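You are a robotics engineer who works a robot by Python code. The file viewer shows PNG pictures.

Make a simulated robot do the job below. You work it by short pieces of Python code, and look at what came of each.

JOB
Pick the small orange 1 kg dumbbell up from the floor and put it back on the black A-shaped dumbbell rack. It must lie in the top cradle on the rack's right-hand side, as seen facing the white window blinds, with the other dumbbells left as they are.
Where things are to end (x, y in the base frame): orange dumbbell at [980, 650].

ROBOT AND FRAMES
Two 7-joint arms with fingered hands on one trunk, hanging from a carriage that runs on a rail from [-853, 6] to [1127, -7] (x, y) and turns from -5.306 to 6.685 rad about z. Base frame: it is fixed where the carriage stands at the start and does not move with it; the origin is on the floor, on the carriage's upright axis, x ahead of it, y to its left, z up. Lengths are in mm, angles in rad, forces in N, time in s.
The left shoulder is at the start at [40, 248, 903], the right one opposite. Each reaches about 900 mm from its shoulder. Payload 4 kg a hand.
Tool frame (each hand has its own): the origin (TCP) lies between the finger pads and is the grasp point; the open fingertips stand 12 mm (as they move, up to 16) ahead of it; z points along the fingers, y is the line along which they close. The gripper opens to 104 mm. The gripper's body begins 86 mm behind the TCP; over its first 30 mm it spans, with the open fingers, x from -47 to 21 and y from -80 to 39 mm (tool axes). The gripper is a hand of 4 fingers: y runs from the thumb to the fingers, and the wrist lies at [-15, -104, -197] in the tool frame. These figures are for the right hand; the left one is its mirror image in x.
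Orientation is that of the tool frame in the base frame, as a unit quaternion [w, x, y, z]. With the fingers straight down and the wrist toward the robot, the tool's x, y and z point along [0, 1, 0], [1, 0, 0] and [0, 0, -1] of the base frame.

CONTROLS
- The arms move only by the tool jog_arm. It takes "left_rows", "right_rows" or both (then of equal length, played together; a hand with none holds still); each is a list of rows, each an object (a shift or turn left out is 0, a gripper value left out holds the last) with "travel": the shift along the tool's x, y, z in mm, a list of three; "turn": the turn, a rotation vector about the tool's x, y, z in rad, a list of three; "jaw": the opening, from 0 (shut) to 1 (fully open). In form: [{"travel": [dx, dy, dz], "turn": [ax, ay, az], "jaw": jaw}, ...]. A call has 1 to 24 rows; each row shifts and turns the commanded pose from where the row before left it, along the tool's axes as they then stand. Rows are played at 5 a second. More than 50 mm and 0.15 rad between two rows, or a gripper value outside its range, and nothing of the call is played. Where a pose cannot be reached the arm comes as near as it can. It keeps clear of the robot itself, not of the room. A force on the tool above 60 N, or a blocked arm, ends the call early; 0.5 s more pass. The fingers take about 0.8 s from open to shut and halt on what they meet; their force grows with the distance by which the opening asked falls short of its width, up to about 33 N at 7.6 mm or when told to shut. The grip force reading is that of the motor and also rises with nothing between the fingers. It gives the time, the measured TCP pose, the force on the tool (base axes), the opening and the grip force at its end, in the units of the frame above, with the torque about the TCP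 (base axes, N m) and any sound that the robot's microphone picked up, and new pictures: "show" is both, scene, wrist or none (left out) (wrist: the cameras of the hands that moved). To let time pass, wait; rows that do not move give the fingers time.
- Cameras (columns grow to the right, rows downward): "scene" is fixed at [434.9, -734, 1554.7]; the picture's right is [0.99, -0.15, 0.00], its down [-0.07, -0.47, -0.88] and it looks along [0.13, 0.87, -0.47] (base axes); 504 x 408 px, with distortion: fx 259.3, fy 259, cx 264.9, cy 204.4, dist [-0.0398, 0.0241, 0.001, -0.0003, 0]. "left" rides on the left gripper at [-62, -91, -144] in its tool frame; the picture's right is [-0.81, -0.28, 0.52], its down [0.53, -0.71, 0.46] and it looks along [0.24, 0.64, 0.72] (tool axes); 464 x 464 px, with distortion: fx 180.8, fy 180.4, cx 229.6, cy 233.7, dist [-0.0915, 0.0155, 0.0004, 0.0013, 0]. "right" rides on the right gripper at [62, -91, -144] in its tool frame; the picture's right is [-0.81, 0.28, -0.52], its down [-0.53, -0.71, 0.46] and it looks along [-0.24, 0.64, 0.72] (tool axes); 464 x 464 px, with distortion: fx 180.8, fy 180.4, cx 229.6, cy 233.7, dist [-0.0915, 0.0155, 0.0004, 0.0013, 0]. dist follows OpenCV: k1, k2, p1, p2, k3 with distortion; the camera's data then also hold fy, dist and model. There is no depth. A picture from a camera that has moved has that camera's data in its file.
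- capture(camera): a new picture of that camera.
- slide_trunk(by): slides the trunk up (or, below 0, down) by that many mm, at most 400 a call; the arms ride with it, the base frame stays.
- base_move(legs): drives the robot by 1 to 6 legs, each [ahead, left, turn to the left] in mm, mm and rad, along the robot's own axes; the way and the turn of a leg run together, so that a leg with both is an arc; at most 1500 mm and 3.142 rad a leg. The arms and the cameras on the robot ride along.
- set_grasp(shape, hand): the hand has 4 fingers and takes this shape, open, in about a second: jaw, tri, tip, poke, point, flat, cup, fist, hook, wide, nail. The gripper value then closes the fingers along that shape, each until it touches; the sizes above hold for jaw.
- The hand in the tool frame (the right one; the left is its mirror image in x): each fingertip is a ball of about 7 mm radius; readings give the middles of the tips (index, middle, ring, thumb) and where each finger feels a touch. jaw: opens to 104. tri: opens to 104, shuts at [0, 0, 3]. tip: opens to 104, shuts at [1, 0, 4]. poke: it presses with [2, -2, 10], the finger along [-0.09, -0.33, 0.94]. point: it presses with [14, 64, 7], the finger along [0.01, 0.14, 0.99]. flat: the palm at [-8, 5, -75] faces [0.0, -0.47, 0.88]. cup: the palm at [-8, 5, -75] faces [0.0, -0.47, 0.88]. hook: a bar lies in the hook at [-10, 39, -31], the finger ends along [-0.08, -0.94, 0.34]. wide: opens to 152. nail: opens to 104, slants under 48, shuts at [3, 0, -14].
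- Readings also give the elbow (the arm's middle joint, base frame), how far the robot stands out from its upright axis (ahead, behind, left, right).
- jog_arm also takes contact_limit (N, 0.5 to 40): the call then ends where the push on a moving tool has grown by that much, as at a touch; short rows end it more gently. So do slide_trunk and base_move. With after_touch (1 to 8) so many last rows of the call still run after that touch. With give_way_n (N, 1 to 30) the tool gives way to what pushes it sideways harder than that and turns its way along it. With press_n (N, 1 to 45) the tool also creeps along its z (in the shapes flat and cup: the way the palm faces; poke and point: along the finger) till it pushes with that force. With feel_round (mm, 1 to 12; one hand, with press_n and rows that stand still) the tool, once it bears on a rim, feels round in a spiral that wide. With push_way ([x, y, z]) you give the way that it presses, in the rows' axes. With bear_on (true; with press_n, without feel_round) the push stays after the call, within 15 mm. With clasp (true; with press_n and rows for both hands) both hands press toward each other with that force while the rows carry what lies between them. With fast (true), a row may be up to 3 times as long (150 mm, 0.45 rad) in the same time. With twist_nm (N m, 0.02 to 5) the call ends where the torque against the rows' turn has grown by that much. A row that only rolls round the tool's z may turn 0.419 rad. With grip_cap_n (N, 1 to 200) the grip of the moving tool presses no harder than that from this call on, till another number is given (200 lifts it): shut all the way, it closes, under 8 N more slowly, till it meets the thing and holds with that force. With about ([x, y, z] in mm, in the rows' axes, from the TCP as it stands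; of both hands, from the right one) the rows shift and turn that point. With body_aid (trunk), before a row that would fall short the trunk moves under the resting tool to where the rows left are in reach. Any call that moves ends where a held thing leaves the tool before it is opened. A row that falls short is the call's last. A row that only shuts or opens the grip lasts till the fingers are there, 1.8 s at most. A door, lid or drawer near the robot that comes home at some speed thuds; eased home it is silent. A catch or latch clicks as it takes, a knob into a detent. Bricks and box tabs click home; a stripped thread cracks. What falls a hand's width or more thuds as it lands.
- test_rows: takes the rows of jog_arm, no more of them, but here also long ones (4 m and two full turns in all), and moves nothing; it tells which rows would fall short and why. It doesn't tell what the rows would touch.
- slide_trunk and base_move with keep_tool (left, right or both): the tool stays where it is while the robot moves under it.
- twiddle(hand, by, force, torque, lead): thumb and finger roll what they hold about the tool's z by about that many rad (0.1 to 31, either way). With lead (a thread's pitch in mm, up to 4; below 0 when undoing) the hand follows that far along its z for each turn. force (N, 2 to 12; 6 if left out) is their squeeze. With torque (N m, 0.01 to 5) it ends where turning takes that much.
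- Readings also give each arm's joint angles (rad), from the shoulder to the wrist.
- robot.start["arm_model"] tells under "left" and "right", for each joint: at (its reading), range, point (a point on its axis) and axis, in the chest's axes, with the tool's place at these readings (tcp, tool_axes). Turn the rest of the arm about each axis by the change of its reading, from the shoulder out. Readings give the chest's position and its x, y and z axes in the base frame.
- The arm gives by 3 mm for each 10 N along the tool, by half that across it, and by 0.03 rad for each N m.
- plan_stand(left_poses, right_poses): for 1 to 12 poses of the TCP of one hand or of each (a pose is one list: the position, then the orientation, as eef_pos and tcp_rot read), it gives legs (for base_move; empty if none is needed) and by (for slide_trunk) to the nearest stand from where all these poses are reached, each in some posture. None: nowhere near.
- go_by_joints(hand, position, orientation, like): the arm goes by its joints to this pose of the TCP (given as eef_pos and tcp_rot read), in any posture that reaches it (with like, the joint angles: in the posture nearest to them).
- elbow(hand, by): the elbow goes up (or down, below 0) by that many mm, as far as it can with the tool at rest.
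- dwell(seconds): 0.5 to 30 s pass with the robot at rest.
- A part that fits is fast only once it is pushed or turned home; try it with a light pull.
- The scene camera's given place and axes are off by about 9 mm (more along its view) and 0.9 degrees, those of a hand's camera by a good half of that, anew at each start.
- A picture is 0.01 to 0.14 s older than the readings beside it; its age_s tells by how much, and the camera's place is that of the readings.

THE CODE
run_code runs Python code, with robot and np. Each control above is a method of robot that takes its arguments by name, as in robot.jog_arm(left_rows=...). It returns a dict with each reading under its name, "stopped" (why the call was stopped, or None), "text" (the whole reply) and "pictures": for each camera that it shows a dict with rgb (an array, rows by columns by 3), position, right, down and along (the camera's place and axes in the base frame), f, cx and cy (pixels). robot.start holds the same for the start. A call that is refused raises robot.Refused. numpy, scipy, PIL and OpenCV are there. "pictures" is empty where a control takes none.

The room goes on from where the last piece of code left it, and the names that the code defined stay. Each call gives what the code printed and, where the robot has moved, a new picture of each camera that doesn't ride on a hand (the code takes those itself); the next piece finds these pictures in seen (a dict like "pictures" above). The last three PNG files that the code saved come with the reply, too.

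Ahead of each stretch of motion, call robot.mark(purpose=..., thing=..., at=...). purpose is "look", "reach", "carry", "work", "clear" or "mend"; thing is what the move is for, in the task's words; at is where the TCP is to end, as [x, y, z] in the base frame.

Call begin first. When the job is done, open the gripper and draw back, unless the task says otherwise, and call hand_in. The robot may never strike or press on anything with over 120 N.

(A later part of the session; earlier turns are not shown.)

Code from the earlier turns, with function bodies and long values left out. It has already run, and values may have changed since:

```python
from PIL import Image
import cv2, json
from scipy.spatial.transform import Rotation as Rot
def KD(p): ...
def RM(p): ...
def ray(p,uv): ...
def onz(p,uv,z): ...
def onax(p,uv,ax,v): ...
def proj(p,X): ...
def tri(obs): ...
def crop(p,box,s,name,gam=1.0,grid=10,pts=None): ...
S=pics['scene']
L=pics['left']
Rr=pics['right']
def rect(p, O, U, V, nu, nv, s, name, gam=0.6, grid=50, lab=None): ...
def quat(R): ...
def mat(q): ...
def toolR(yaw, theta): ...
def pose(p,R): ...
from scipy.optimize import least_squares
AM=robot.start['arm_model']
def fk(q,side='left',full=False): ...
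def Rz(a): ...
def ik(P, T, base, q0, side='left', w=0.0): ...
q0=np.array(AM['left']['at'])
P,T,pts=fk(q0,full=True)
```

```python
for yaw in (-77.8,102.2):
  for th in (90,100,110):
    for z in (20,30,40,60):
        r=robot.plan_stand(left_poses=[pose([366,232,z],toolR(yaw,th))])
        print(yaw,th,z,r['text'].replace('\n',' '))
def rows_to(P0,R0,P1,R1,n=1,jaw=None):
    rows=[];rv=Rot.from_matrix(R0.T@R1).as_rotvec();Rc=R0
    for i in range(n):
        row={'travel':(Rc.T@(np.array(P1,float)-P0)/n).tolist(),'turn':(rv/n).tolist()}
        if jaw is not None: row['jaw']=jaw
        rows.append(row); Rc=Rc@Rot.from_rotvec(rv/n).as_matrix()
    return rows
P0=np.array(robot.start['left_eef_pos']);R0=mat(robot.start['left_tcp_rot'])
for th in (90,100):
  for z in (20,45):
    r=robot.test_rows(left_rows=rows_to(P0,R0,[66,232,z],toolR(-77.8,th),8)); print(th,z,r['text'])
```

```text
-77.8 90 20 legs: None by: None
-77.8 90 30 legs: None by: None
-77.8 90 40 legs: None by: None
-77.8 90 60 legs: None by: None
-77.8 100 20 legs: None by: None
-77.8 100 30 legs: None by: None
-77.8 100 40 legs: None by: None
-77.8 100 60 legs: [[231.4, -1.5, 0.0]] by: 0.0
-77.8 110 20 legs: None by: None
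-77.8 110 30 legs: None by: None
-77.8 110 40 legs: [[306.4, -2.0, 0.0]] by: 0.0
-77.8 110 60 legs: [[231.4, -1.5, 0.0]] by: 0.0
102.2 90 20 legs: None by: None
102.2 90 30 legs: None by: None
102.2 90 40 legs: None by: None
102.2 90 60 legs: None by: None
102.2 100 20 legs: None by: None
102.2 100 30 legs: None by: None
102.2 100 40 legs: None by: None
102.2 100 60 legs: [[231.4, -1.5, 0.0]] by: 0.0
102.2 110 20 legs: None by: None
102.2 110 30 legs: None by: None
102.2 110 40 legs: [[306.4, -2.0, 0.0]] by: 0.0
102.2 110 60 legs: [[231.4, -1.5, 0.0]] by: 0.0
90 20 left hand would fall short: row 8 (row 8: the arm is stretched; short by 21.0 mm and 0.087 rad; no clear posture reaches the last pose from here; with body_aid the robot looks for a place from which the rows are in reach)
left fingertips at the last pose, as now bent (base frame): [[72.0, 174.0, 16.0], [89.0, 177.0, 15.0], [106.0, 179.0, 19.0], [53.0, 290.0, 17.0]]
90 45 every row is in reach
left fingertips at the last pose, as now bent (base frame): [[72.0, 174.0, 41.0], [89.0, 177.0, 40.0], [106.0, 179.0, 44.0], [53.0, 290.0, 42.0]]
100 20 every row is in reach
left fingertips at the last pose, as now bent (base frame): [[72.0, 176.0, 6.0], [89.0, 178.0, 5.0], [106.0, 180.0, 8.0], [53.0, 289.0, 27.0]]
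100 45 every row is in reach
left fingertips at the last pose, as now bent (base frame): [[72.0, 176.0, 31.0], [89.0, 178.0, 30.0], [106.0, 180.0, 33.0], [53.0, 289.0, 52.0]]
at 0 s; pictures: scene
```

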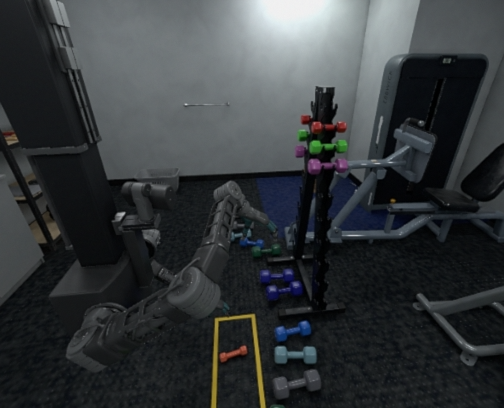

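```python
from scipy.spatial.transform import Slerp
def simpath(wps,q0,n=8):
    # wps: list of (P,R,base)
    q=q0.copy();out=[]
    for (Pa,Ra,ba),(Pb,Rb,bb) in zip(wps[:-1],wps[1:]):
        worst=0
        sl=Slerp([0,1],Rot.from_matrix([Ra,Rb]))
        for s in np.linspace(0,1,n+1)[1:]:
            P=np.array(Pa,float)*(1-s)+np.array(Pb,float)*s; b=np.array(ba,float)*(1-s)+np.array(bb,float)*s
            q,ep,er=ik(P,sl(s).as_matrix(),b,q,w=0.3); worst=max(worst,ep)
        _,_,pts=fk(q,full=True)
        print(np.array(Pb),'q',q.round(2),'err',round(worst,1),'elbow',(Rz(bb[3])@pts[3]+bb[:3]).round())
    return q
for yaw,mid in ((-77.8,0),(102.2,60)):
  for fb in ((520,0,1279,0),(700,0,1279,0.6)):
    print('yaw',yaw,fb)
    b1=(270,-2,903,0);b2=(270,-2,879,0)
    wps=[(P0,R0,(0,0,903,0)),(P0,R0,b1),([366,232,100],toolR(yaw,94),b2),([366,232,20],toolR(yaw,94),b2),([366,232,120],toolR(yaw,94),b2),
         ([600,330,500],toolR(mid,65),b2),([700,400,1000],toolR(55,30),b2),([700,400,1400],toolR(55,30),(270,-2,1279,0)),([980,530,1420],toolR(90,25),fb),([980,650,1360],toolR(90,25),fb)]
    simpath(wps,q0,6)
```

```text
yaw -77.8 (520, 0, 1279, 0)
[297.7 350.3 234. ] q [-1.13  0.16  0.18  1.67 -0.92  0.18  1.1 ] err 0.0 elbow [ 34. 304. 740.]
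[366 232 100] q [-0.42  0.59 -0.65  1.26 -1.62  0.41  1.26] err 0.0 elbow [218. 412. 614.]
[366 232  20] q [-0.22  0.28 -0.48  0.63 -1.36  0.56  0.64] err 0.0 elbow [269. 322. 565.]
[366 232 120] q [-0.47  0.64 -0.63  1.37 -1.72  0.41  1.39] err 0.0 elbow [209. 425. 626.]
[600 330 500] q [-1.08  0.65  0.25  2.46 -0.29 -0.43  0.94] err 0.0 elbow [ 99. 448. 734.]
[ 700  400 1000] q [ 0.71 -0.32  0.    2.47 -1.13 -1.25 -0.16] err 74.7 elbow [534. 143. 666.]
[ 700  400 1400] q [ 0.71 -0.32  0.    2.47 -1.13 -1.25 -0.16] err 0.0 elbow [ 534.  143. 1066.]
[ 980  530 1420] q [ 0.86 -0.03  0.18  1.96 -1.6  -1.2   0.34] err 0.0 elbow [ 826.  245. 1090.]
[ 980  650 1360] q [ 0.75  0.12  0.42  1.88 -1.42 -1.03  0.48] err 0.0 elbow [ 800.  298. 1065.]
yaw -77.8 (700, 0, 1279, 0.6)
[297.7 350.3 234. ] q [-1.13  0.16  0.18  1.67 -0.92  0.18  1.1 ] err 0.0 elbow [ 34. 304. 740.]
[366 232 100] q [-0.42  0.59 -0.65  1.26 -1.62  0.41  1.26] err 0.0 elbow [218. 412. 614.]
[366 232  20] q [-0.22  0.28 -0.48  0.63 -1.36  0.56  0.64] err 0.0 elbow [269. 322. 565.]
[366 232 120] q [-0.47  0.64 -0.63  1.37 -1.72  0.41  1.39] err 0.0 elbow [209. 425. 626.]
[600 330 500] q [-1.08  0.65  0.25  2.46 -0.29 -0.43  0.94] err 0.0 elbow [ 99. 448. 734.]
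[ 700  400 1000] q [ 0.71 -0.32  0.    2.47 -1.13 -1.25 -0.16] err 74.7 elbow [534. 143. 666.]
[ 700  400 1400] q [ 0.71 -0.32  0.    2.47 -1.13 -1.25 -0.16] err 0.0 elbow [ 534.  143. 1066.]
[ 980  530 1420] q [ 0.75 -0.35 -0.24  2.06 -1.47 -1.24  0.27] err 0.0 elbow [ 848.  258. 1079.]
[ 980  650 1360] q [ 0.69 -0.19 -0.01  1.96 -1.29 -1.06  0.42] err 0.0 elbow [ 815.  305. 1054.]
yaw 102.2 (520, 0, 1279, 0)
[297.7 350.3 234. ] q [-1.13  0.16  0.18  1.67 -0.92  0.18  1.1 ] err 0.0 elbow [ 34. 304. 740.]
[366 232 100] q [-0.53 -0.38  0.21  1.23 -1.12 -0.88  2.26] err 0.0 elbow [182. 132. 602.]
[366 232  20] q [-0.2  -0.22  0.19  0.57 -1.26 -0.8   2.68] err 0.0 elbow [276. 180. 562.]
[366 232 120] q [-0.59 -0.38  0.17  1.34 -1.08 -0.93  2.21] err 0.0 elbow [165. 130. 611.]
[600 330 500] q [-0.64 -0.23 -0.14  2.36 -1.21 -1.15  1.12] err 0.0 elbow [146. 168. 608.]
[ 700  400 1000] q [ 0.71 -0.33  0.01  2.47 -1.13 -1.25 -0.16] err 22.9 elbow [534. 143. 666.]
[ 700  400 1400] q [ 0.71 -0.33  0.01  2.47 -1.13 -1.25 -0.16] err 0.0 elbow [ 534.  143. 1066.]
[ 980  530 1420] q [ 0.86 -0.03  0.18  1.96 -1.6  -1.2   0.34] err 0.0 elbow [ 826.  245. 1091.]
[ 980  650 1360] q [ 0.76  0.11  0.42  1.88 -1.42 -1.03  0.48] err 0.0 elbow [ 800.  298. 1065.]
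yaw 102.2 (700, 0, 1279, 0.6)
[297.7 350.3 234. ] q [-1.13  0.16  0.18  1.67 -0.92  0.18  1.1 ] err 0.0 elbow [ 34. 304. 740.]
[366 232 100] q [-0.53 -0.38  0.21  1.23 -1.12 -0.88  2.26] err 0.0 elbow [182. 132. 602.]
[366 232  20] q [-0.2  -0.22  0.19  0.57 -1.26 -0.8   2.68] err 0.0 elbow [276. 180. 562.]
[366 232 120] q [-0.59 -0.38  0.17  1.34 -1.08 -0.93  2.21] err 0.0 elbow [165. 130. 611.]
[600 330 500] q [-0.64 -0.23 -0.14  2.36 -1.21 -1.15  1.12] err 0.0 elbow [146. 168. 608.]
[ 700  400 1000] q [ 0.71 -0.33  0.01  2.47 -1.13 -1.25 -0.16] err 22.9 elbow [534. 143. 666.]
[ 700  400 1400] q [ 0.71 -0.33  0.01  2.47 -1.13 -1.25 -0.16] err 0.0 elbow [ 534.  143. 1066.]
[ 980  530 1420] q [ 0.75 -0.35 -0.24  2.06 -1.47 -1.24  0.27] err 0.0 elbow [ 849.  258. 1079.]
[ 980  650 1360] q [ 0.69 -0.19 -0.01  1.96 -1.29 -1.05  0.42] err 0.0 elbow [ 815.  305. 1054.]
at 0 s; pictures: none, as the robot has not moved
```

```python
from scipy.interpolate import CubicSpline, PchipInterpolator
from scipy.spatial.transform import RotationSpline
state=dict(robot.start)
def cur(): return np.array(state['left_eef_pos'],float), mat(np.array(state['left_tcp_rot'])/np.linalg.norm(state['left_tcp_rot']))
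def poses_to_rows(Ps,Rs,jaws=None):
    rows=[]
    for i in range(1,len(Ps)):
        row={'travel':(Rs[i-1].T@(Ps[i]-Ps[i-1])).tolist(),'turn':Rot.from_matrix(Rs[i-1].T@Rs[i]).as_rotvec().tolist()}
        if jaws is not None: row['jaw']=float(jaws[i])
        rows.append(row)
    return rows
def ease(n,a=0.25):
    t=(np.arange(n)+.5)/n; v=np.minimum(1,np.minimum(t,1-t)/a*0.8+0.2); return np.r_[0,np.cumsum(v)/v.sum()]
def line(P1,R1,n,jaw=None,start=None):
    Pa,Ra=start if start else cur(); s=ease(n)
    sl=Slerp([0,1],Rot.from_matrix([Ra,R1]))
    Ps=[Pa+(np.array(P1,float)-Pa)*k for k in s]; Rs=[sl(min(k,1)).as_matrix() for k in s]
    j=None if jaw is None else [jaw[0]+(jaw[1]-jaw[0])*k for k in s]
    return poses_to_rows(Ps,Rs,j)
def show(r,keys=('stopped','time','left_eef_pos','left_tcp_rot','left_ft_force','left_torque','left_width','left_finger_force','left_fingertips','left_joint angles','left_elbow','robot x, y, heading','chest position','trunk travel left (down, up)')):
    state.update({k:v for k,v in r.items() if k!='pictures'})
    for k in keys: print(k,r.get(k))
    extra=[k for k in r if k not in robot.start]
    for k in extra: print(k,r[k])
def mx(rows): return max(np.linalg.norm(r['travel']) for r in rows),max(np.linalg.norm(r['turn']) for r in rows)
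Rg=toolR(-77.8,94)
rows=line([366,234,140],Rg,13,jaw=(1,0.62)); print(mx(rows))
t=robot.test_rows(left_rows=rows); print(t['text'])
if 'every row is in reach' in t['text']:
    robot.mark(purpose='reach',thing='orange dumbbell',at=[366,232,20])
    r=robot.jog_arm(left_rows=rows,show='wrist'); show(r)
    L1=r['pictures']['left']
    Image.fromarray(L1['rgb']).resize((928,928),Image.LANCZOS).save('a.png')
```

```text
(np.float64(15.784114921428644), np.float64(0.13051609857893687))
every row is in reach
left fingertips at the last pose, as now bent (base frame): [[372.0, 177.0, 132.0], [389.0, 179.0, 131.0], [406.0, 182.0, 135.0], [353.0, 292.0, 141.0]]
stopped None
time 3.1
left_eef_pos [367.9, 233.5, 139.1]
left_tcp_rot [-0.033, 0.994, 0.104, -0.004]
left_ft_force [0.3, -0.4, 0.3]
left_torque [0.02, -0.01, 0.01]
left_width 64.7
left_finger_force 0.0
left_fingertips [[-6.1, 39.5, 4.3], [10.0, 40.3, 3.7], [27.5, 39.9, -0.2], [-0.3, -40.1, 2.7]]
left_joint angles [0.791, 0.417, -2.328, 0.756, 0.368, 0.428, 0.628]
left_elbow [241.4, 359.7, 672.5]
robot x, y, heading [1.3, -0.1, 0.002]
chest position [0.1, 0.3, 904.2]
trunk travel left (down, up) [-25.0, 738.0]
left joints allow a turn about the tool's z of [0.524, -0.524]
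at 3 s; pictures: scene, a.png
```

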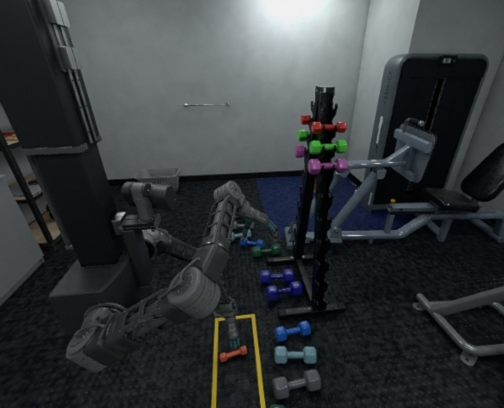

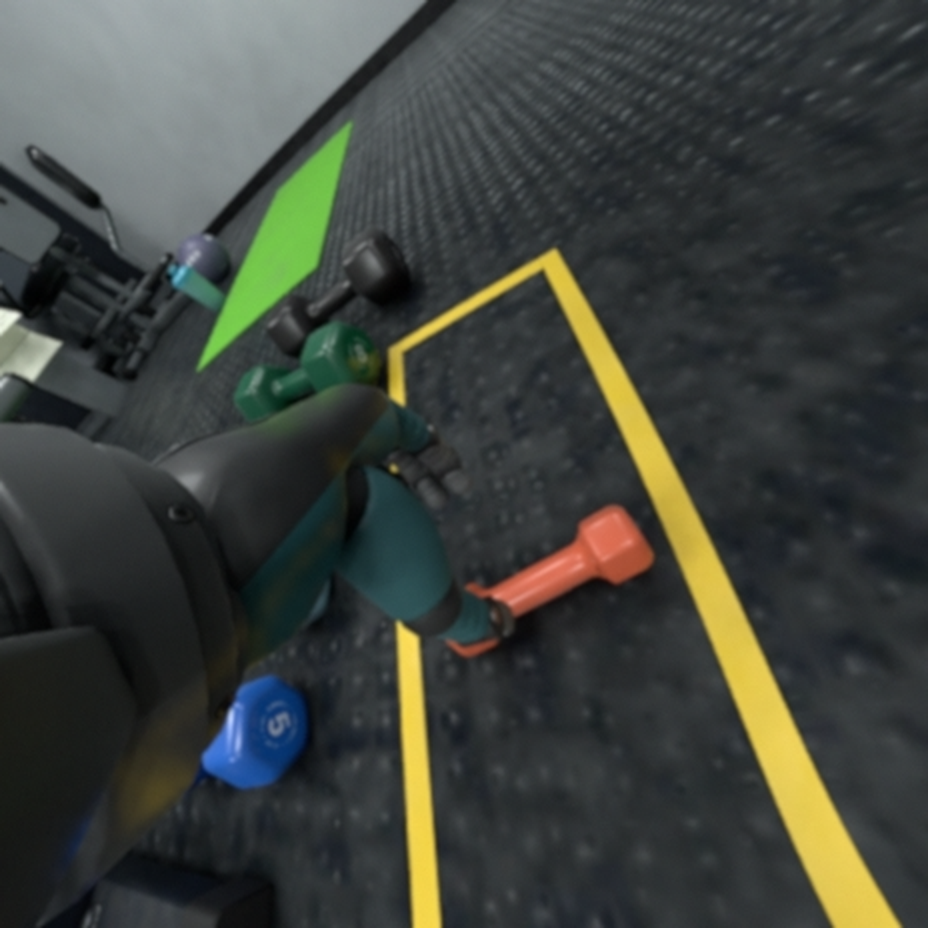

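```python
print({k:v for k,v in L1.items() if k!='rgb'})
rect(L1,(260,320,22),(1,0,0),(0,-1,0),240,160,4,'a.png',gam=1,grid=20)
crop(L1,(180,200,340,340),6,'b.png',gam=0.8,pts=proj(L1,[cur()[0]+cur()[1]@np.array(t) for t in state['left_fingertips']]))
print(tri([(L,(350.5,264.5)),(L1,(307.5,272))]))
# yellow corner
print(onz(L1,(199,175),0),onz(L,(442,110),0))
```

```text
{'position': array([288.9, 301.4, 290.1]), 'right': array([-0.857,  0.132, -0.498]), 'down': array([ 0.366,  0.837, -0.407]), 'along': array([ 0.363, -0.531, -0.766]), 'f': 180.8, 'cx': 229.6, 'cy': 233.7, 'fy': 180.4, 'dist': array([-0.091,  0.015,  0.   ,  0.001,  0.   ]), 'model': 'radial', 'age_s': 0.02}
(array([308.07 , 219.14 ,   1.729]), [4.0, 4.0])
[ 496.06 -139.39    0.  ] [ 501.724 -160.538    0.   ]
at 3 s; pictures: a.png, b.png
```

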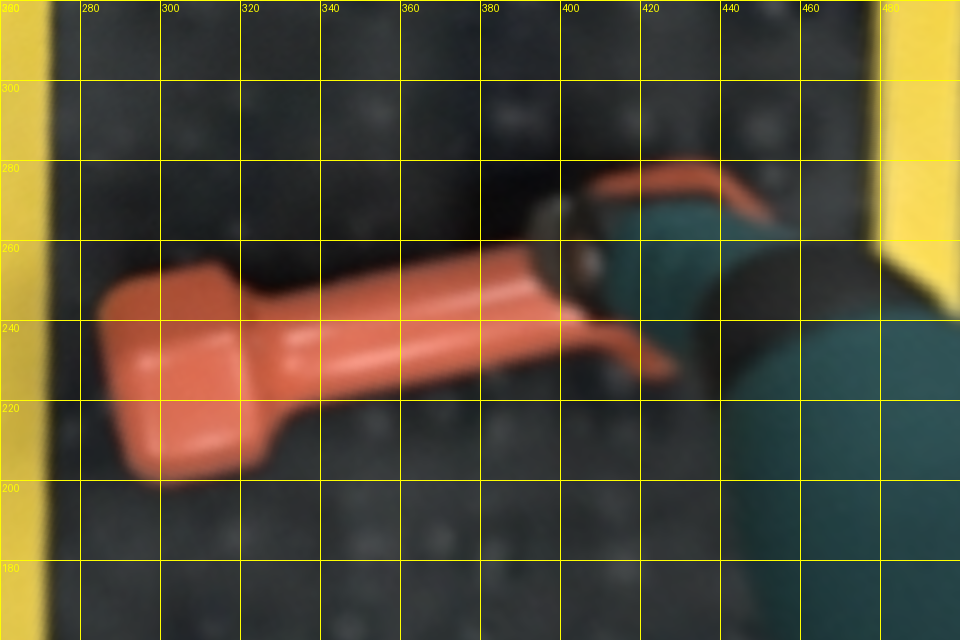

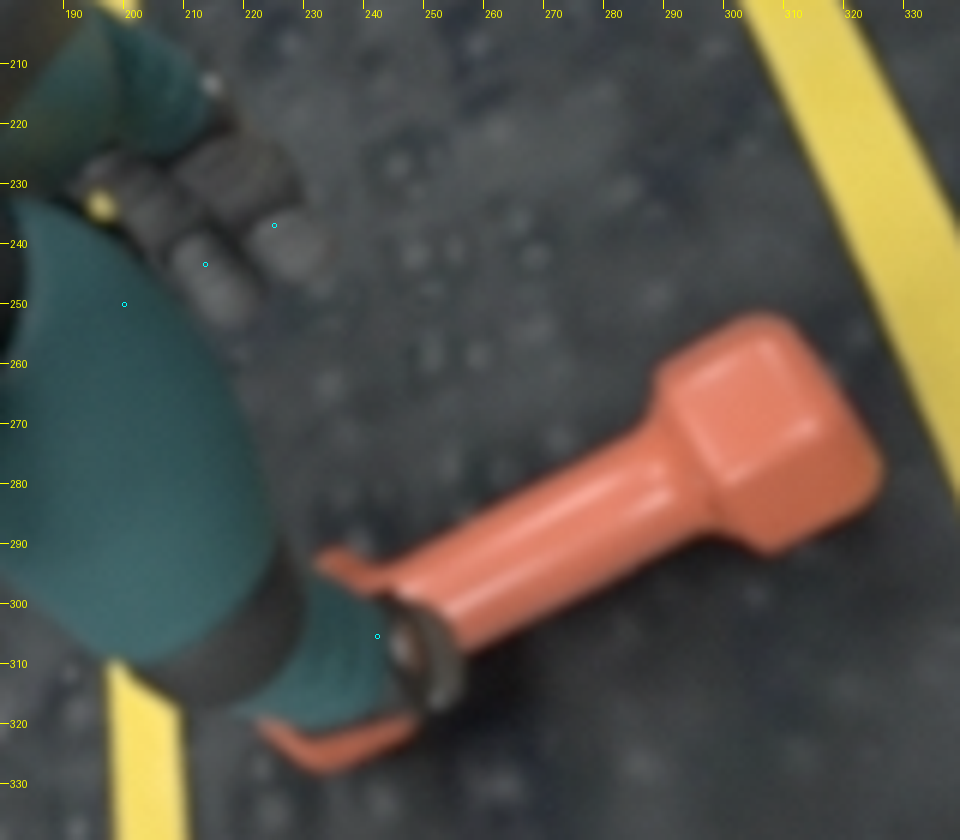

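```python
Pc,Rc=cur()
for dx in (220,260,300):
    rows=line(Pc+[-dx,0,0],Rc,8)+line([368-dx,236,19+24],Rg,6,start=(Pc+[-dx,0,0],Rc))
    print(dx,robot.test_rows(left_rows=rows)['text'])
    rows=line(Pc+[-dx,0,0],Rc,8)+line([368-dx,236,19+14],Rg,6,start=(Pc+[-dx,0,0],Rc))
    print(dx,'10 lower',robot.test_rows(left_rows=rows)['text'])
```

```text
220 every row is in reach
left fingertips at the last pose, as now bent (base frame): [[148.0, 197.0, 36.0], [165.0, 200.0, 36.0], [181.0, 203.0, 40.0], [137.0, 275.0, 43.0]]
220 10 lower every row is in reach
left fingertips at the last pose, as now bent (base frame): [[148.0, 197.0, 26.0], [165.0, 200.0, 26.0], [181.0, 203.0, 30.0], [137.0, 275.0, 33.0]]
260 every row is in reach
left fingertips at the last pose, as now bent (base frame): [[109.0, 197.0, 36.0], [125.0, 200.0, 36.0], [141.0, 203.0, 40.0], [97.0, 275.0, 43.0]]
260 10 lower every row is in reach
left fingertips at the last pose, as now bent (base frame): [[109.0, 197.0, 26.0], [125.0, 200.0, 26.0], [141.0, 203.0, 30.0], [97.0, 275.0, 33.0]]
300 every row is in reach
left fingertips at the last pose, as now bent (base frame): [[68.0, 197.0, 36.0], [85.0, 200.0, 36.0], [101.0, 203.0, 40.0], [57.0, 275.0, 42.0]]
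300 10 lower every row is in reach
left fingertips at the last pose, as now bent (base frame): [[68.0, 197.0, 26.0], [85.0, 199.0, 26.0], [101.0, 203.0, 30.0], [57.0, 275.0, 33.0]]
at 3 s; pictures: scene
```

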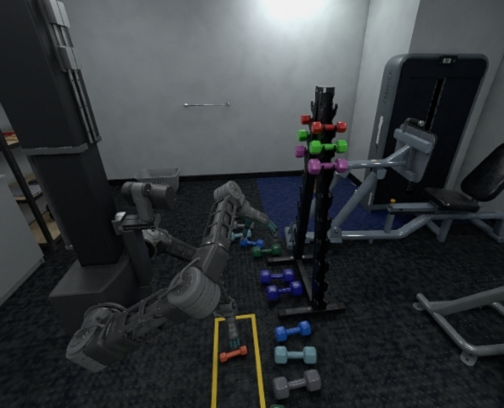

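```python
robot.mark(purpose='reach',thing='orange dumbbell',at=[368,236,19])
r=robot.base_move(legs=[[260,-2,0]],keep_tool='left'); show(r)
if not r['stopped']:
    r=robot.slide_trunk(by=-23); show(r)
L2=robot.capture(camera='left')['pictures']['left']
R2=robot.capture(camera='right')['pictures']['right']
rect(L2,(260,320,22),(1,0,0),(0,-1,0),240,160,4,'a.png',gam=1,grid=20)
Image.fromarray(R2['rgb']).resize((928,928),Image.LANCZOS).save('b.png')
```

```text
stopped None
time 8.8
left_eef_pos [364.8, 233.2, 138.9]
left_tcp_rot [-0.033, 0.994, 0.105, -0.004]
left_ft_force [0.7, 0.4, -0.9]
left_torque [0.02, -0.02, 0.02]
left_width 64.7
left_finger_force 0.0
left_fingertips [[-6.1, 39.5, 4.3], [10.0, 40.3, 3.7], [27.5, 39.9, -0.2], [-0.3, -40.1, 2.7]]
left_joint angles [0.099, 0.836, -1.557, 1.333, 0.248, 0.068, -0.019]
left_elbow [319.5, 464.5, 664.4]
robot x, y, heading [255.8, 0.2, -0.0]
chest position [259.3, -2.2, 902.9]
trunk travel left (down, up) [-25.0, 738.0]
stopped None
time 9.8
left_eef_pos [365.2, 234.2, 115.1]
left_tcp_rot [-0.033, 0.994, 0.105, -0.004]
left_ft_force [-0.4, 0.4, -0.2]
left_torque [0.02, 0.01, 0.01]
left_width 64.7
left_finger_force 0.1
left_fingertips [[-6.1, 39.5, 4.3], [10.0, 40.3, 3.7], [27.5, 39.9, -0.2], [-0.3, -40.1, 2.7]]
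left_joint angles [0.101, 0.833, -1.559, 1.328, 0.251, 0.072, -0.023]
left_elbow [320.7, 466.3, 641.9]
robot x, y, heading [255.8, 0.2, -0.0]
chest position [258.8, -2.2, 881.4]
trunk travel left (down, up) [-2.0, 761.0]
at 10 s; pictures: scene, a.png, b.png
```

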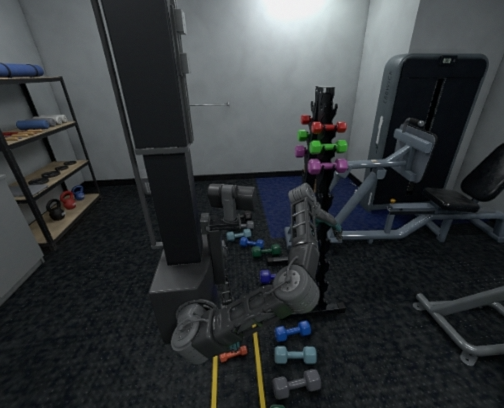

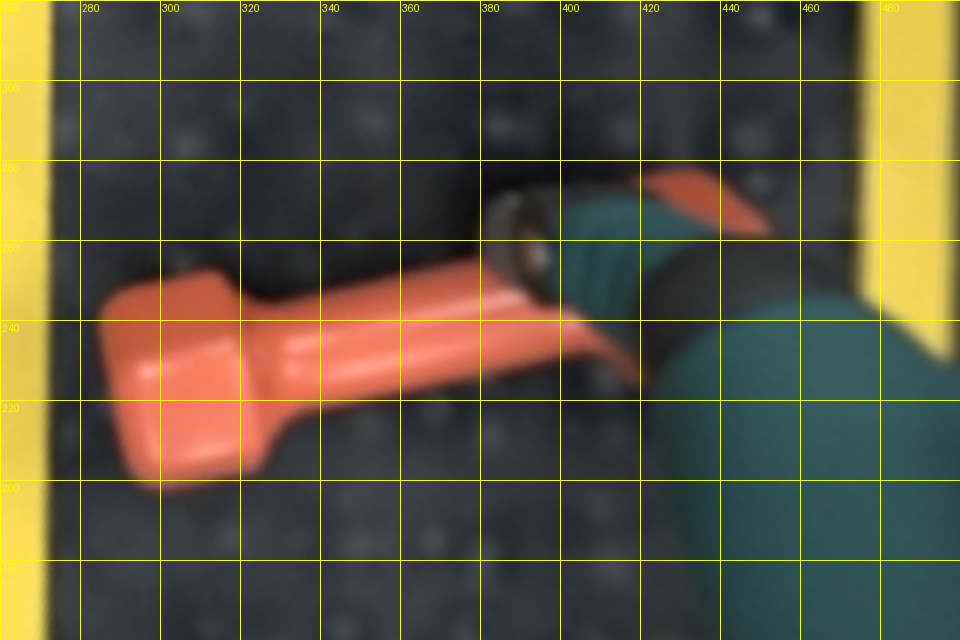

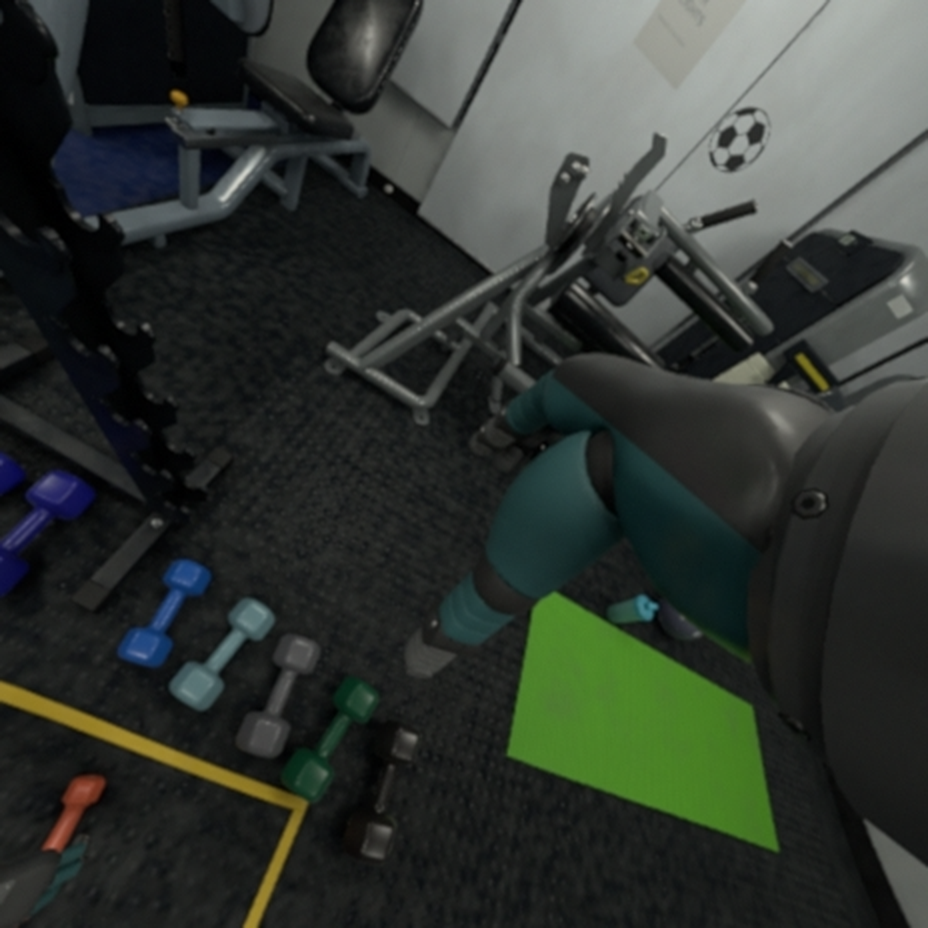

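```python
def floor_img(p,x0=100,y1=560,w=700,h=800,s=1.0):
    us=np.arange(int(w*s))/s; vs=np.arange(int(h*s))/s
    uu,vv=np.meshgrid(us,vs); X=np.stack([x0+uu,y1-vv,0*uu],-1)
    uv=proj(p,X.reshape(-1,3)).reshape(uu.shape+(2,)).astype(np.float32)
    im=cv2.remap(p['rgb'],uv[...,0],uv[...,1],cv2.INTER_CUBIC)
    front=((X-p['position'])@np.array(p['along']))/np.linalg.norm(X-p['position'],axis=-1)>0.4
    im[~front]=0
    return im
A=floor_img(L);B=floor_img(L1);C=floor_img(L2)
Image.fromarray((255*(np.hstack([A,B])/255.)**0.7).astype(np.uint8)).save('a.png')
```

```text
at 10 s; pictures: a.png
```

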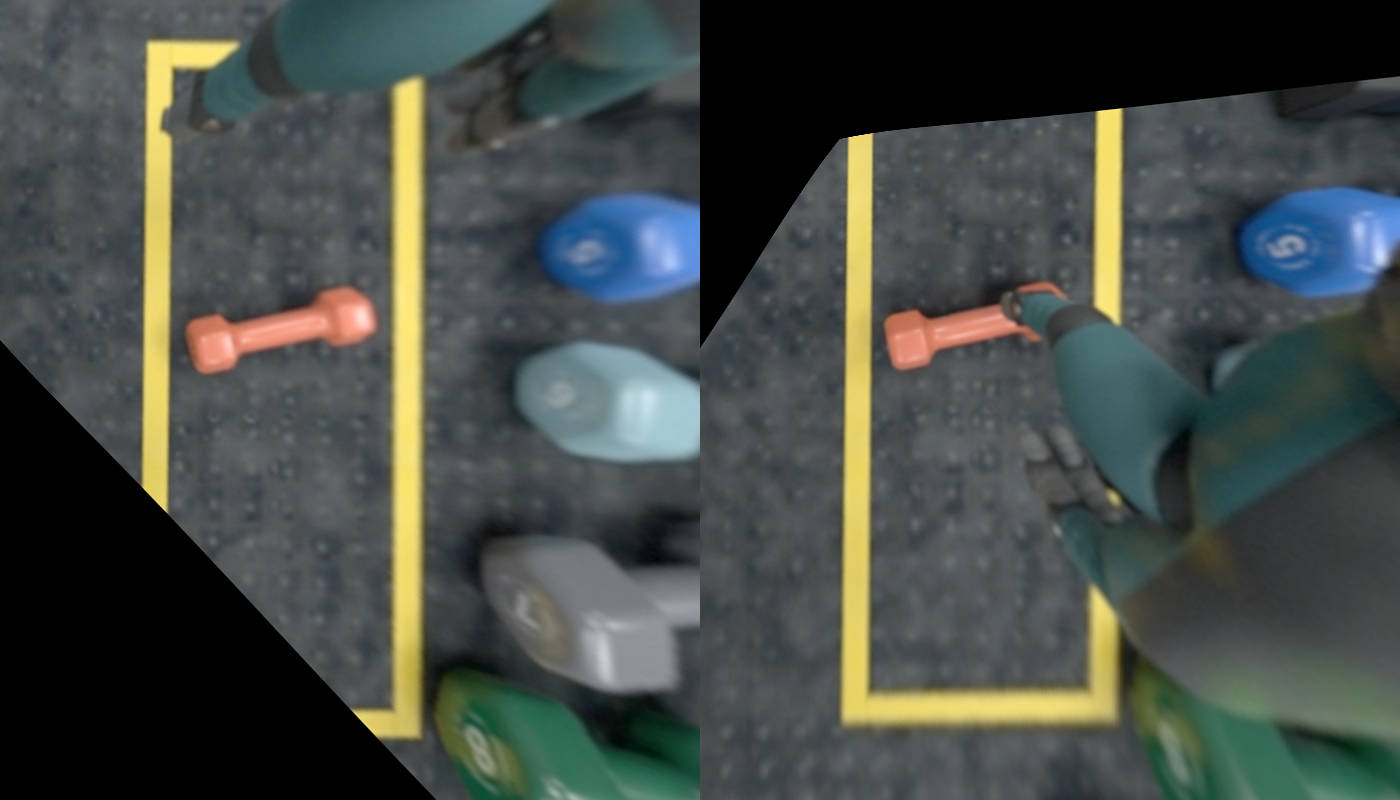

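```python
def hp(im):
    g=cv2.cvtColor(im,cv2.COLOR_RGB2GRAY).astype(np.float32)
    return cv2.GaussianBlur(g,(0,0),1.5)-cv2.GaussianBlur(g,(0,0),10)
def okfloor(im):
    f=im.astype(int); sat=f.max(-1)-f.min(-1)
    m=((sat<16)&(f.max(-1)>25)&(f.max(-1)<130)).astype(np.uint8)
    return m
def matches(pa,pb,A,B,x0=100,y1=560,h=22,sr=22):
    a=hp(A);b=hp(B);ma=okfloor(A);mb=okfloor(B);out=[]
    for v in range(60,740,22):
        for u in range(50,560,22):
            if ma[v-h-6:v+h+6,u-h-6:u+h+6].mean()<0.97 or mb[v-h-6:v+h+6,u-h-6:u+h+6].mean()<0.97: continue
            res=cv2.matchTemplate(b[v-h-sr:v+h+sr,u-h-sr:u+h+sr],a[v-h:v+h,u-h:u+h],cv2.TM_CCOEFF_NORMED)
            _,mxv,_,(i,j)=cv2.minMaxLoc(res)
            if mxv<0.72 or i in(0,2*sr) or j in (0,2*sr): continue
            di=.5*(res[j,i-1]-res[j,i+1])/(res[j,i-1]-2*res[j,i]+res[j,i+1]); dj=.5*(res[j-1,i]-res[j+1,i])/(res[j-1,i]-2*res[j,i]+res[j+1,i])
            Xa=[x0+u,y1-v,0];Xb=[x0+u+i+di-sr,y1-(v+j+dj-sr),0]
            out.append((pa,proj(pa,Xa)[0],pb,proj(pb,Xb)[0],Xa,np.subtract(Xb,Xa)[:2],mxv))
    return out
M=matches(L,L1,A,B)+matches(L,L2,A,C)
print(len(M))
for m in M[::4]: print(m[4],m[5],round(m[6],2))
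def corr(p,e):
    # e: 3 shift (camera axes, mm), 3 rot (camera axes, rad)
    Rm=RM(p); q=dict(p); Rn=Rot.from_rotvec(e[3:6]).as_matrix().T@Rm
    q['position']=np.array(p['position'])+Rm.T@e[:3]; q['right'],q['down'],q['along']=Rn
    return q
def nrm(p,uv):
    K,D=KD(p); n=cv2.undistortPointsIter(np.array([[uv]],float),K,D,None,None,(3,100,1e-9))[0,0]; return np.r_[n,1]
MM=[(m[0],nrm(m[0],m[1]),m[2],nrm(m[2],m[3])) for m in M]
def gz(p,n,z=0):
    d=RM(p).T@n; return p['position']+d*(z-p['position'][2])/d[2]
def res(e):
    cache={id(p):corr(p,e) for p in (L,L1,L2)}
    r=[(gz(cache[id(a)],na)-gz(cache[id(b)],nb))[:2]/1.5 for a,na,b,nb in MM]
    return np.r_[np.ravel(r)*0.5,e[:3]/3.0,e[3:6]/0.006]
s=least_squares(res,np.zeros(6),loss='soft_l1',x_scale=[1,1,1,.01,.01,.01]); eL=s.x
print(eL[:3],np.degrees(eL[3:]),np.median(abs(s.fun[:-6]))*3)
for p,uv in ((L,(350.5,264.5)),(L1,(307.5,272))): print(onz(corr(p,eL),uv,22))
print(onz(corr(L,eL),(301,224.7),22))
I1=rect(corr(L,eL),(260,320,22),(1,0,0),(0,-1,0),240,160,4,'a.png',gam=1,grid=20)
I2=rect(corr(L2,eL),(260,320,22),(1,0,0),(0,-1,0),240,160,4,'b.png',gam=1,grid=20)
```

```text
164
[458, 412, 0] [4.181 4.099] 0.76
[392, 390, 0] [2.992 7.851] 0.91
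[568, 390, 0] [-0.537  6.768] 0.82
[656, 390, 0] [-2.083  5.667] 0.97
[392, 368, 0] [2.508 7.309] 0.95
[568, 368, 0] [-0.263  6.105] 0.97
[348, 346, 0] [2.528 6.834] 0.87
[436, 346, 0] [2.595 7.153] 0.96
[216, 324, 0] [5.368 9.594] 0.95
[370, 324, 0] [2.697 6.999] 0.91
[458, 324, 0] [1.52  7.035] 0.96
[304, 302, 0] [2.18  8.334] 0.85
[568, 302, 0] [-1.653  6.869] 0.97
[568, 280, 0] [-1.945  6.924] 0.95
[612, 258, 0] [-3.09   7.633] 0.9
[304, 148, 0] [ 2.144 10.197] 0.74
[414, 148, 0] [0.86  9.988] 0.76
[348, 126, 0] [ 1.982 10.647] 0.76
[392, 104, 0] [ 0.143 12.779] 0.8
[348, 60, 0] [ 1.525 12.234] 0.85
[392, 38, 0] [ 0.345 11.832] 0.75
[436, -28, 0] [-0.732 15.324] 0.82
[436, -72, 0] [-0.976 17.837] 0.86
[392, 390, 0] [2.075 3.25 ] 0.82
[568, 390, 0] [-3.599  3.251] 0.82
[656, 390, 0] [-5.668  1.971] 0.96
[392, 368, 0] [1.605 3.512] 0.94
[568, 368, 0] [-3.343  2.725] 0.97
[370, 346, 0] [2.794 3.68 ] 0.94
[458, 346, 0] [0.158 3.26 ] 0.96
[348, 324, 0] [2.013 3.412] 0.83
[436, 324, 0] [0.324 3.989] 0.96
[304, 302, 0] [1.08 6.08] 0.77
[458, 302, 0] [-0.861  4.016] 0.94
[348, 280, 0] [0.883 6.291] 0.92
[590, 258, 0] [-6.442  5.161] 0.9
[326, 148, 0] [1.984 9.661] 0.73
[370, 104, 0] [-0.816 11.362] 0.79
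[348, 60, 0] [ 0.7   12.387] 0.82
[370, 38, 0] [-0.065 12.824] 0.78
[436, -28, 0] [-2.615 15.624] 0.79
[ -7.328  -7.98  -11.865] [-0.043 -0.753  0.171] 0.8922736604913837
[310.861 219.696  22.   ]
[309.408 221.905  22.   ]
[440.352 248.137  22.   ]
at 10 s; pictures: a.png, b.png
```

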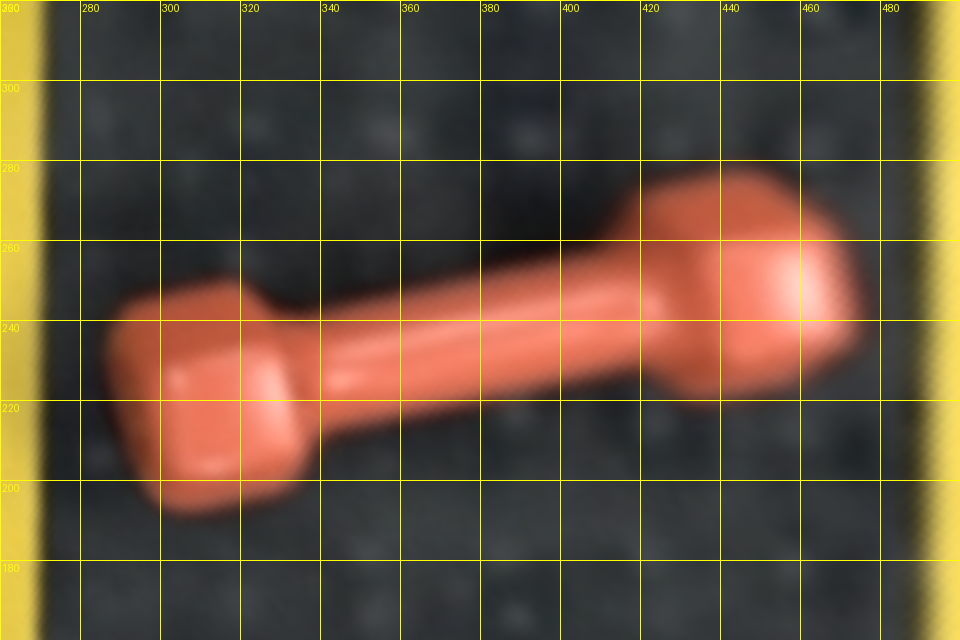

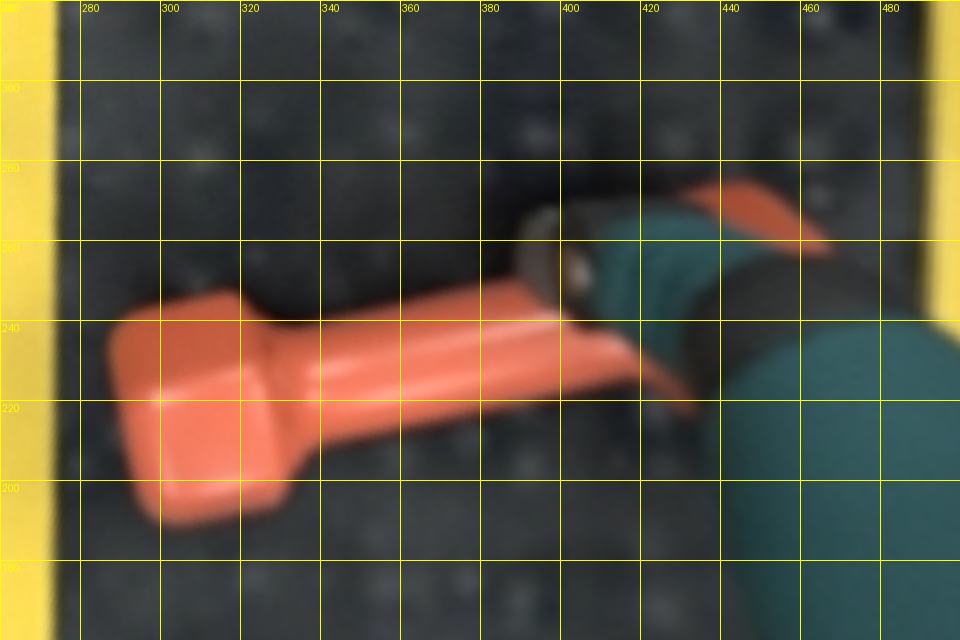

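```python
rows=line([370,233,42],Rg,5)
r=robot.jog_arm(left_rows=rows,show='wrist'); show(r)
L3=r['pictures']['left']
def tips(): 
    P,R=cur(); return np.array([P+R@np.array(t) for t in state['left_fingertips']])
crop(L3,(160,180,360,350),5,'a.png',gam=0.8,pts=np.vstack([proj(L3,tips()),proj(corr(L3,eL),tips())]))
D=floor_img(L3)
M2=M+matches(L,L3,A,D)+matches(L2,L3,C,D)+matches(L1,L3,B,D)
MM=[(m[0],nrm(m[0],m[1]),m[2],nrm(m[2],m[3])) for m in M2]
def res2(e):
    cache={id(p):corr(p,e) for p in (L,L1,L2,L3)}
    r=[(gz(cache[id(a)],na,e[6])-gz(cache[id(b)],nb,e[6]))[:2]/1.5 for a,na,b,nb in MM]
    return np.r_[np.ravel(r)*0.3,e[:3]/3.0,e[3:6]/0.006,e[6]/30]
s=least_squares(res2,np.zeros(7),loss='soft_l1',x_scale=[1,1,1,.01,.01,.01,1]); e2=s.x
print(len(M2),e2[:3],np.degrees(e2[3:6]),e2[6],np.median(abs(s.fun[:-7]))*5)
rect(corr(L3,e2),(260,320,22+e2[6]),(1,0,0),(0,-1,0),240,160,4,'b.png',gam=1,grid=20);
```

```text
stopped None
time 11.2
left_eef_pos [369.0, 231.5, 42.1]
left_tcp_rot [-0.032, 0.994, 0.105, -0.004]
left_ft_force [0.1, -0.1, -0.6]
left_torque [0.0, 0.0, 0.01]
left_width 64.7
left_finger_force 0.1
left_fingertips [[-6.1, 39.5, 4.3], [10.0, 40.3, 3.7], [27.5, 39.9, -0.2], [-0.3, -40.1, 2.7]]
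left_joint angles [0.138, 0.553, -1.649, 0.834, 0.246, 0.293, 0.049]
left_elbow [336.0, 390.0, 595.5]
robot x, y, heading [255.7, 0.2, -0.0]
chest position [258.6, -2.4, 881.4]
trunk travel left (down, up) [-2.0, 761.0]
left joints allow a turn about the tool's z of [4.014, -1.92]
454 [-0.877 -1.58   1.15 ] [-0.012 -0.465  0.36 ] -14.539607510839739 1.114341274415736
at 11 s; pictures: scene, a.png, b.png
```

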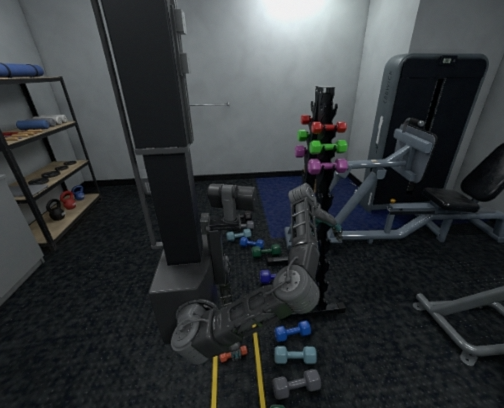

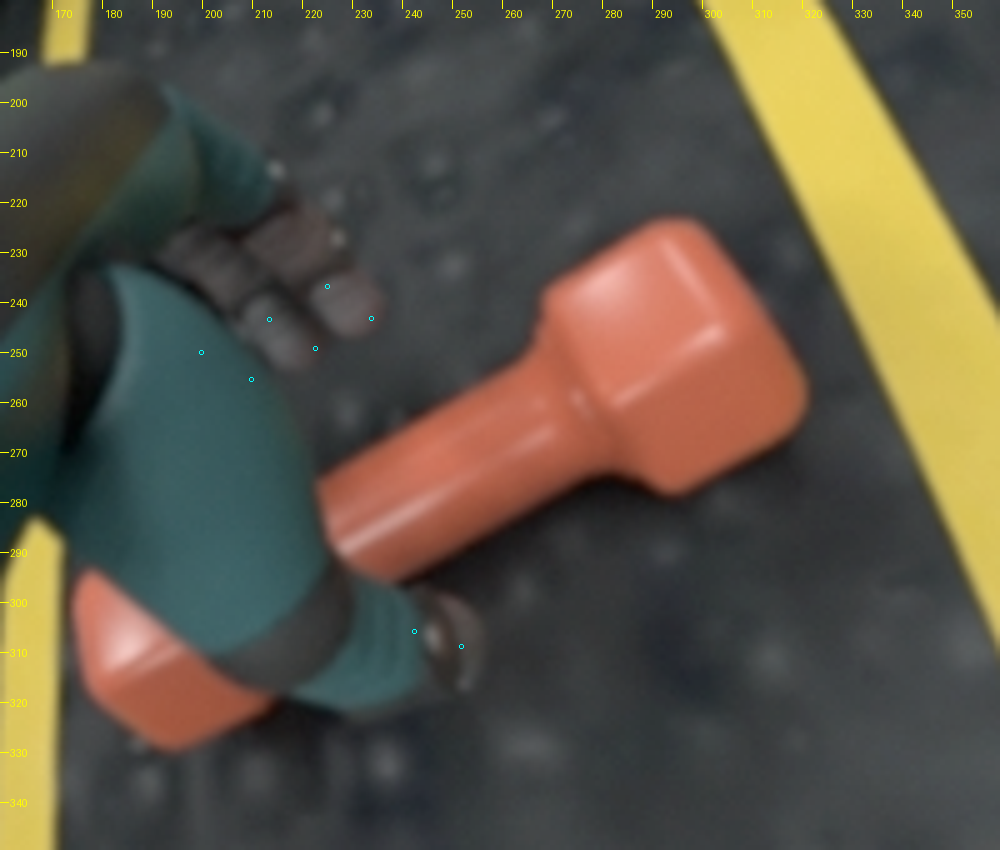

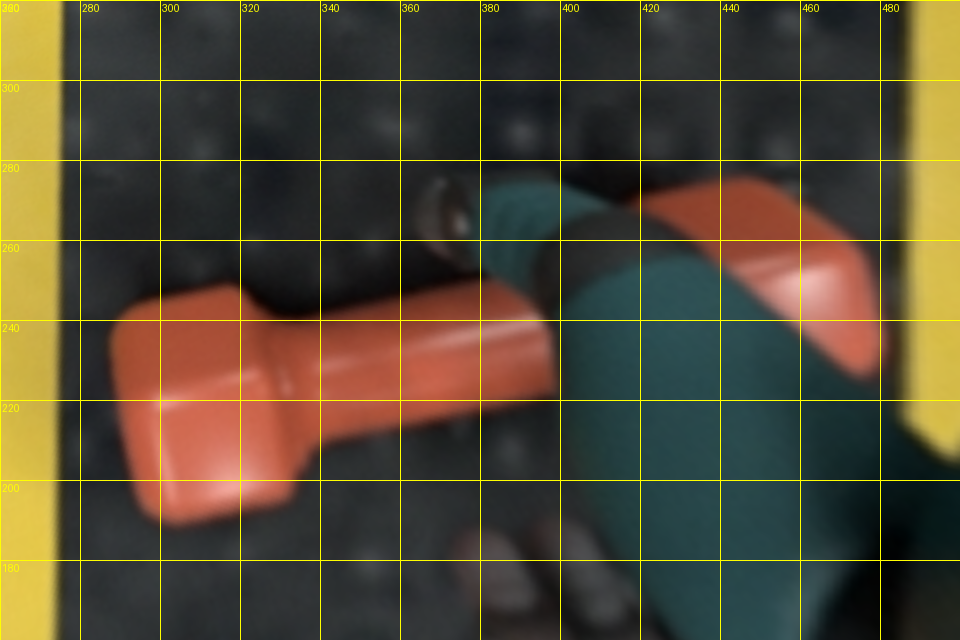

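```python
from skimage import measure
```

```text
Traceback (most recent call last):
  File "code16", line 1, in <module>
    from skimage import measure
ModuleNotFoundError: No module named 'skimage'
at 11 s; pictures: none, as the robot has not moved
```

```python
from scipy.spatial import ConvexHull
def orange_score(im):
    f=im.astype(np.float32); return f[...,0]-0.5*(f[...,1]+f[...,2])
def orange_edges(p,box=None,thr=None):
    im=cv2.resize(p['rgb'],None,fx=4,fy=4,interpolation=cv2.INTER_CUBIC).astype(np.float32)
    sc=im[...,0]-im[...,1]
    m=((sc>(thr or 45))&(im[...,0]>90)).astype(np.uint8)
    cs,_=cv2.findContours(m,cv2.RETR_EXTERNAL,cv2.CHAIN_APPROX_NONE)
    cs=[c for c in cs if cv2.contourArea(c)>300]
    pts=np.vstack([c[:,0,:] for c in cs]).astype(float)
    return (pts+.5)/4-.5
handmask={}
def free_edges(p):
    pts=orange_edges(p)[::6]
    hsv=p['rgb'].astype(int)
    teal=((hsv[...,1]-hsv[...,0]>14)&(hsv[...,2]-hsv[...,0]>14)).astype(np.uint8)
    teal=cv2.morphologyEx(teal,cv2.MORPH_OPEN,np.ones((3,3)))
    teal=cv2.dilate(teal,np.ones((23,23)))
    return np.array([q for q in pts if not teal[int(q[1]),int(q[0])]])
def db_parts(par):
    # par: hl (half length), h0 (head start), rf (apothem), rr (rounding), rh handle radius
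    hl,h0,rf,rr,rh=par
    ang=np.arange(6)*np.pi/3
    hexv=np.c_[np.cos(ang),np.sin(ang)]*(rf-rr)/np.cos(np.pi/6)
    sph=Rot.random(60,random_state=0).apply([0,0,1.])
    i=np.arange(80)+.5; ph=np.arccos(1-2*i/80); th=np.pi*(1+5**.5)*i; sph=np.c_[np.cos(th)*np.sin(ph),np.sin(th)*np.sin(ph),np.cos(ph)]
    core=np.array([[x,a,b] for x in (h0+rr,hl-rr) for a,b in hexv])
    head=(core[:,None]+rr*sph[None]).reshape(-1,3)
    a=np.linspace(0,2*np.pi,36,endpoint=False)
    han=np.array([[x,rh*np.cos(t),rh*np.sin(t)] for x in (-h0-3,h0+3) for t in a])
    return [head,head*[-1,1,1],han]
def sil_dist(p,parts,C,Rd,pts):
    K,D=KD(p); n=cv2.undistortPoints(pts.reshape(-1,1,2),K,D)[:,0]*p['f']
    ds=[]
    for part in parts:
        c=((C+part@Rd.T)-p['position'])@RM(p).T; u=c[:,:2]/c[:,2:]*p['f']
        eq=ConvexHull(u).equations; ds.append((n@eq[:,:2].T+eq[:,2]).max(1))
    return np.min(ds,0)
views=[(corr(p,e2),free_edges(p)) for p in (L,L1,L2,L3)]
def rf_(x):
    parts=db_parts(x[4:9]); return np.concatenate([sil_dist(p,parts,x[:3],Rz(x[3]),pts) for p,pts in views])
s=least_squares(rf_,[373,233,8,np.radians(12),86,45,23,6,14],loss='soft_l1',diff_step=1e-3); xd=s.x
print(xd,np.degrees(xd[3]),np.median(abs(s.fun)))
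crop(L3,(160,180,360,350),5,'a.png',gam=0.8,pts=views[3][1])
```

```text
[373.314 234.82   13.324   0.206  83.783  44.755  24.117  10.905  13.674] 11.82885459931041 0.42842132435873026
at 11 s; pictures: a.png
```

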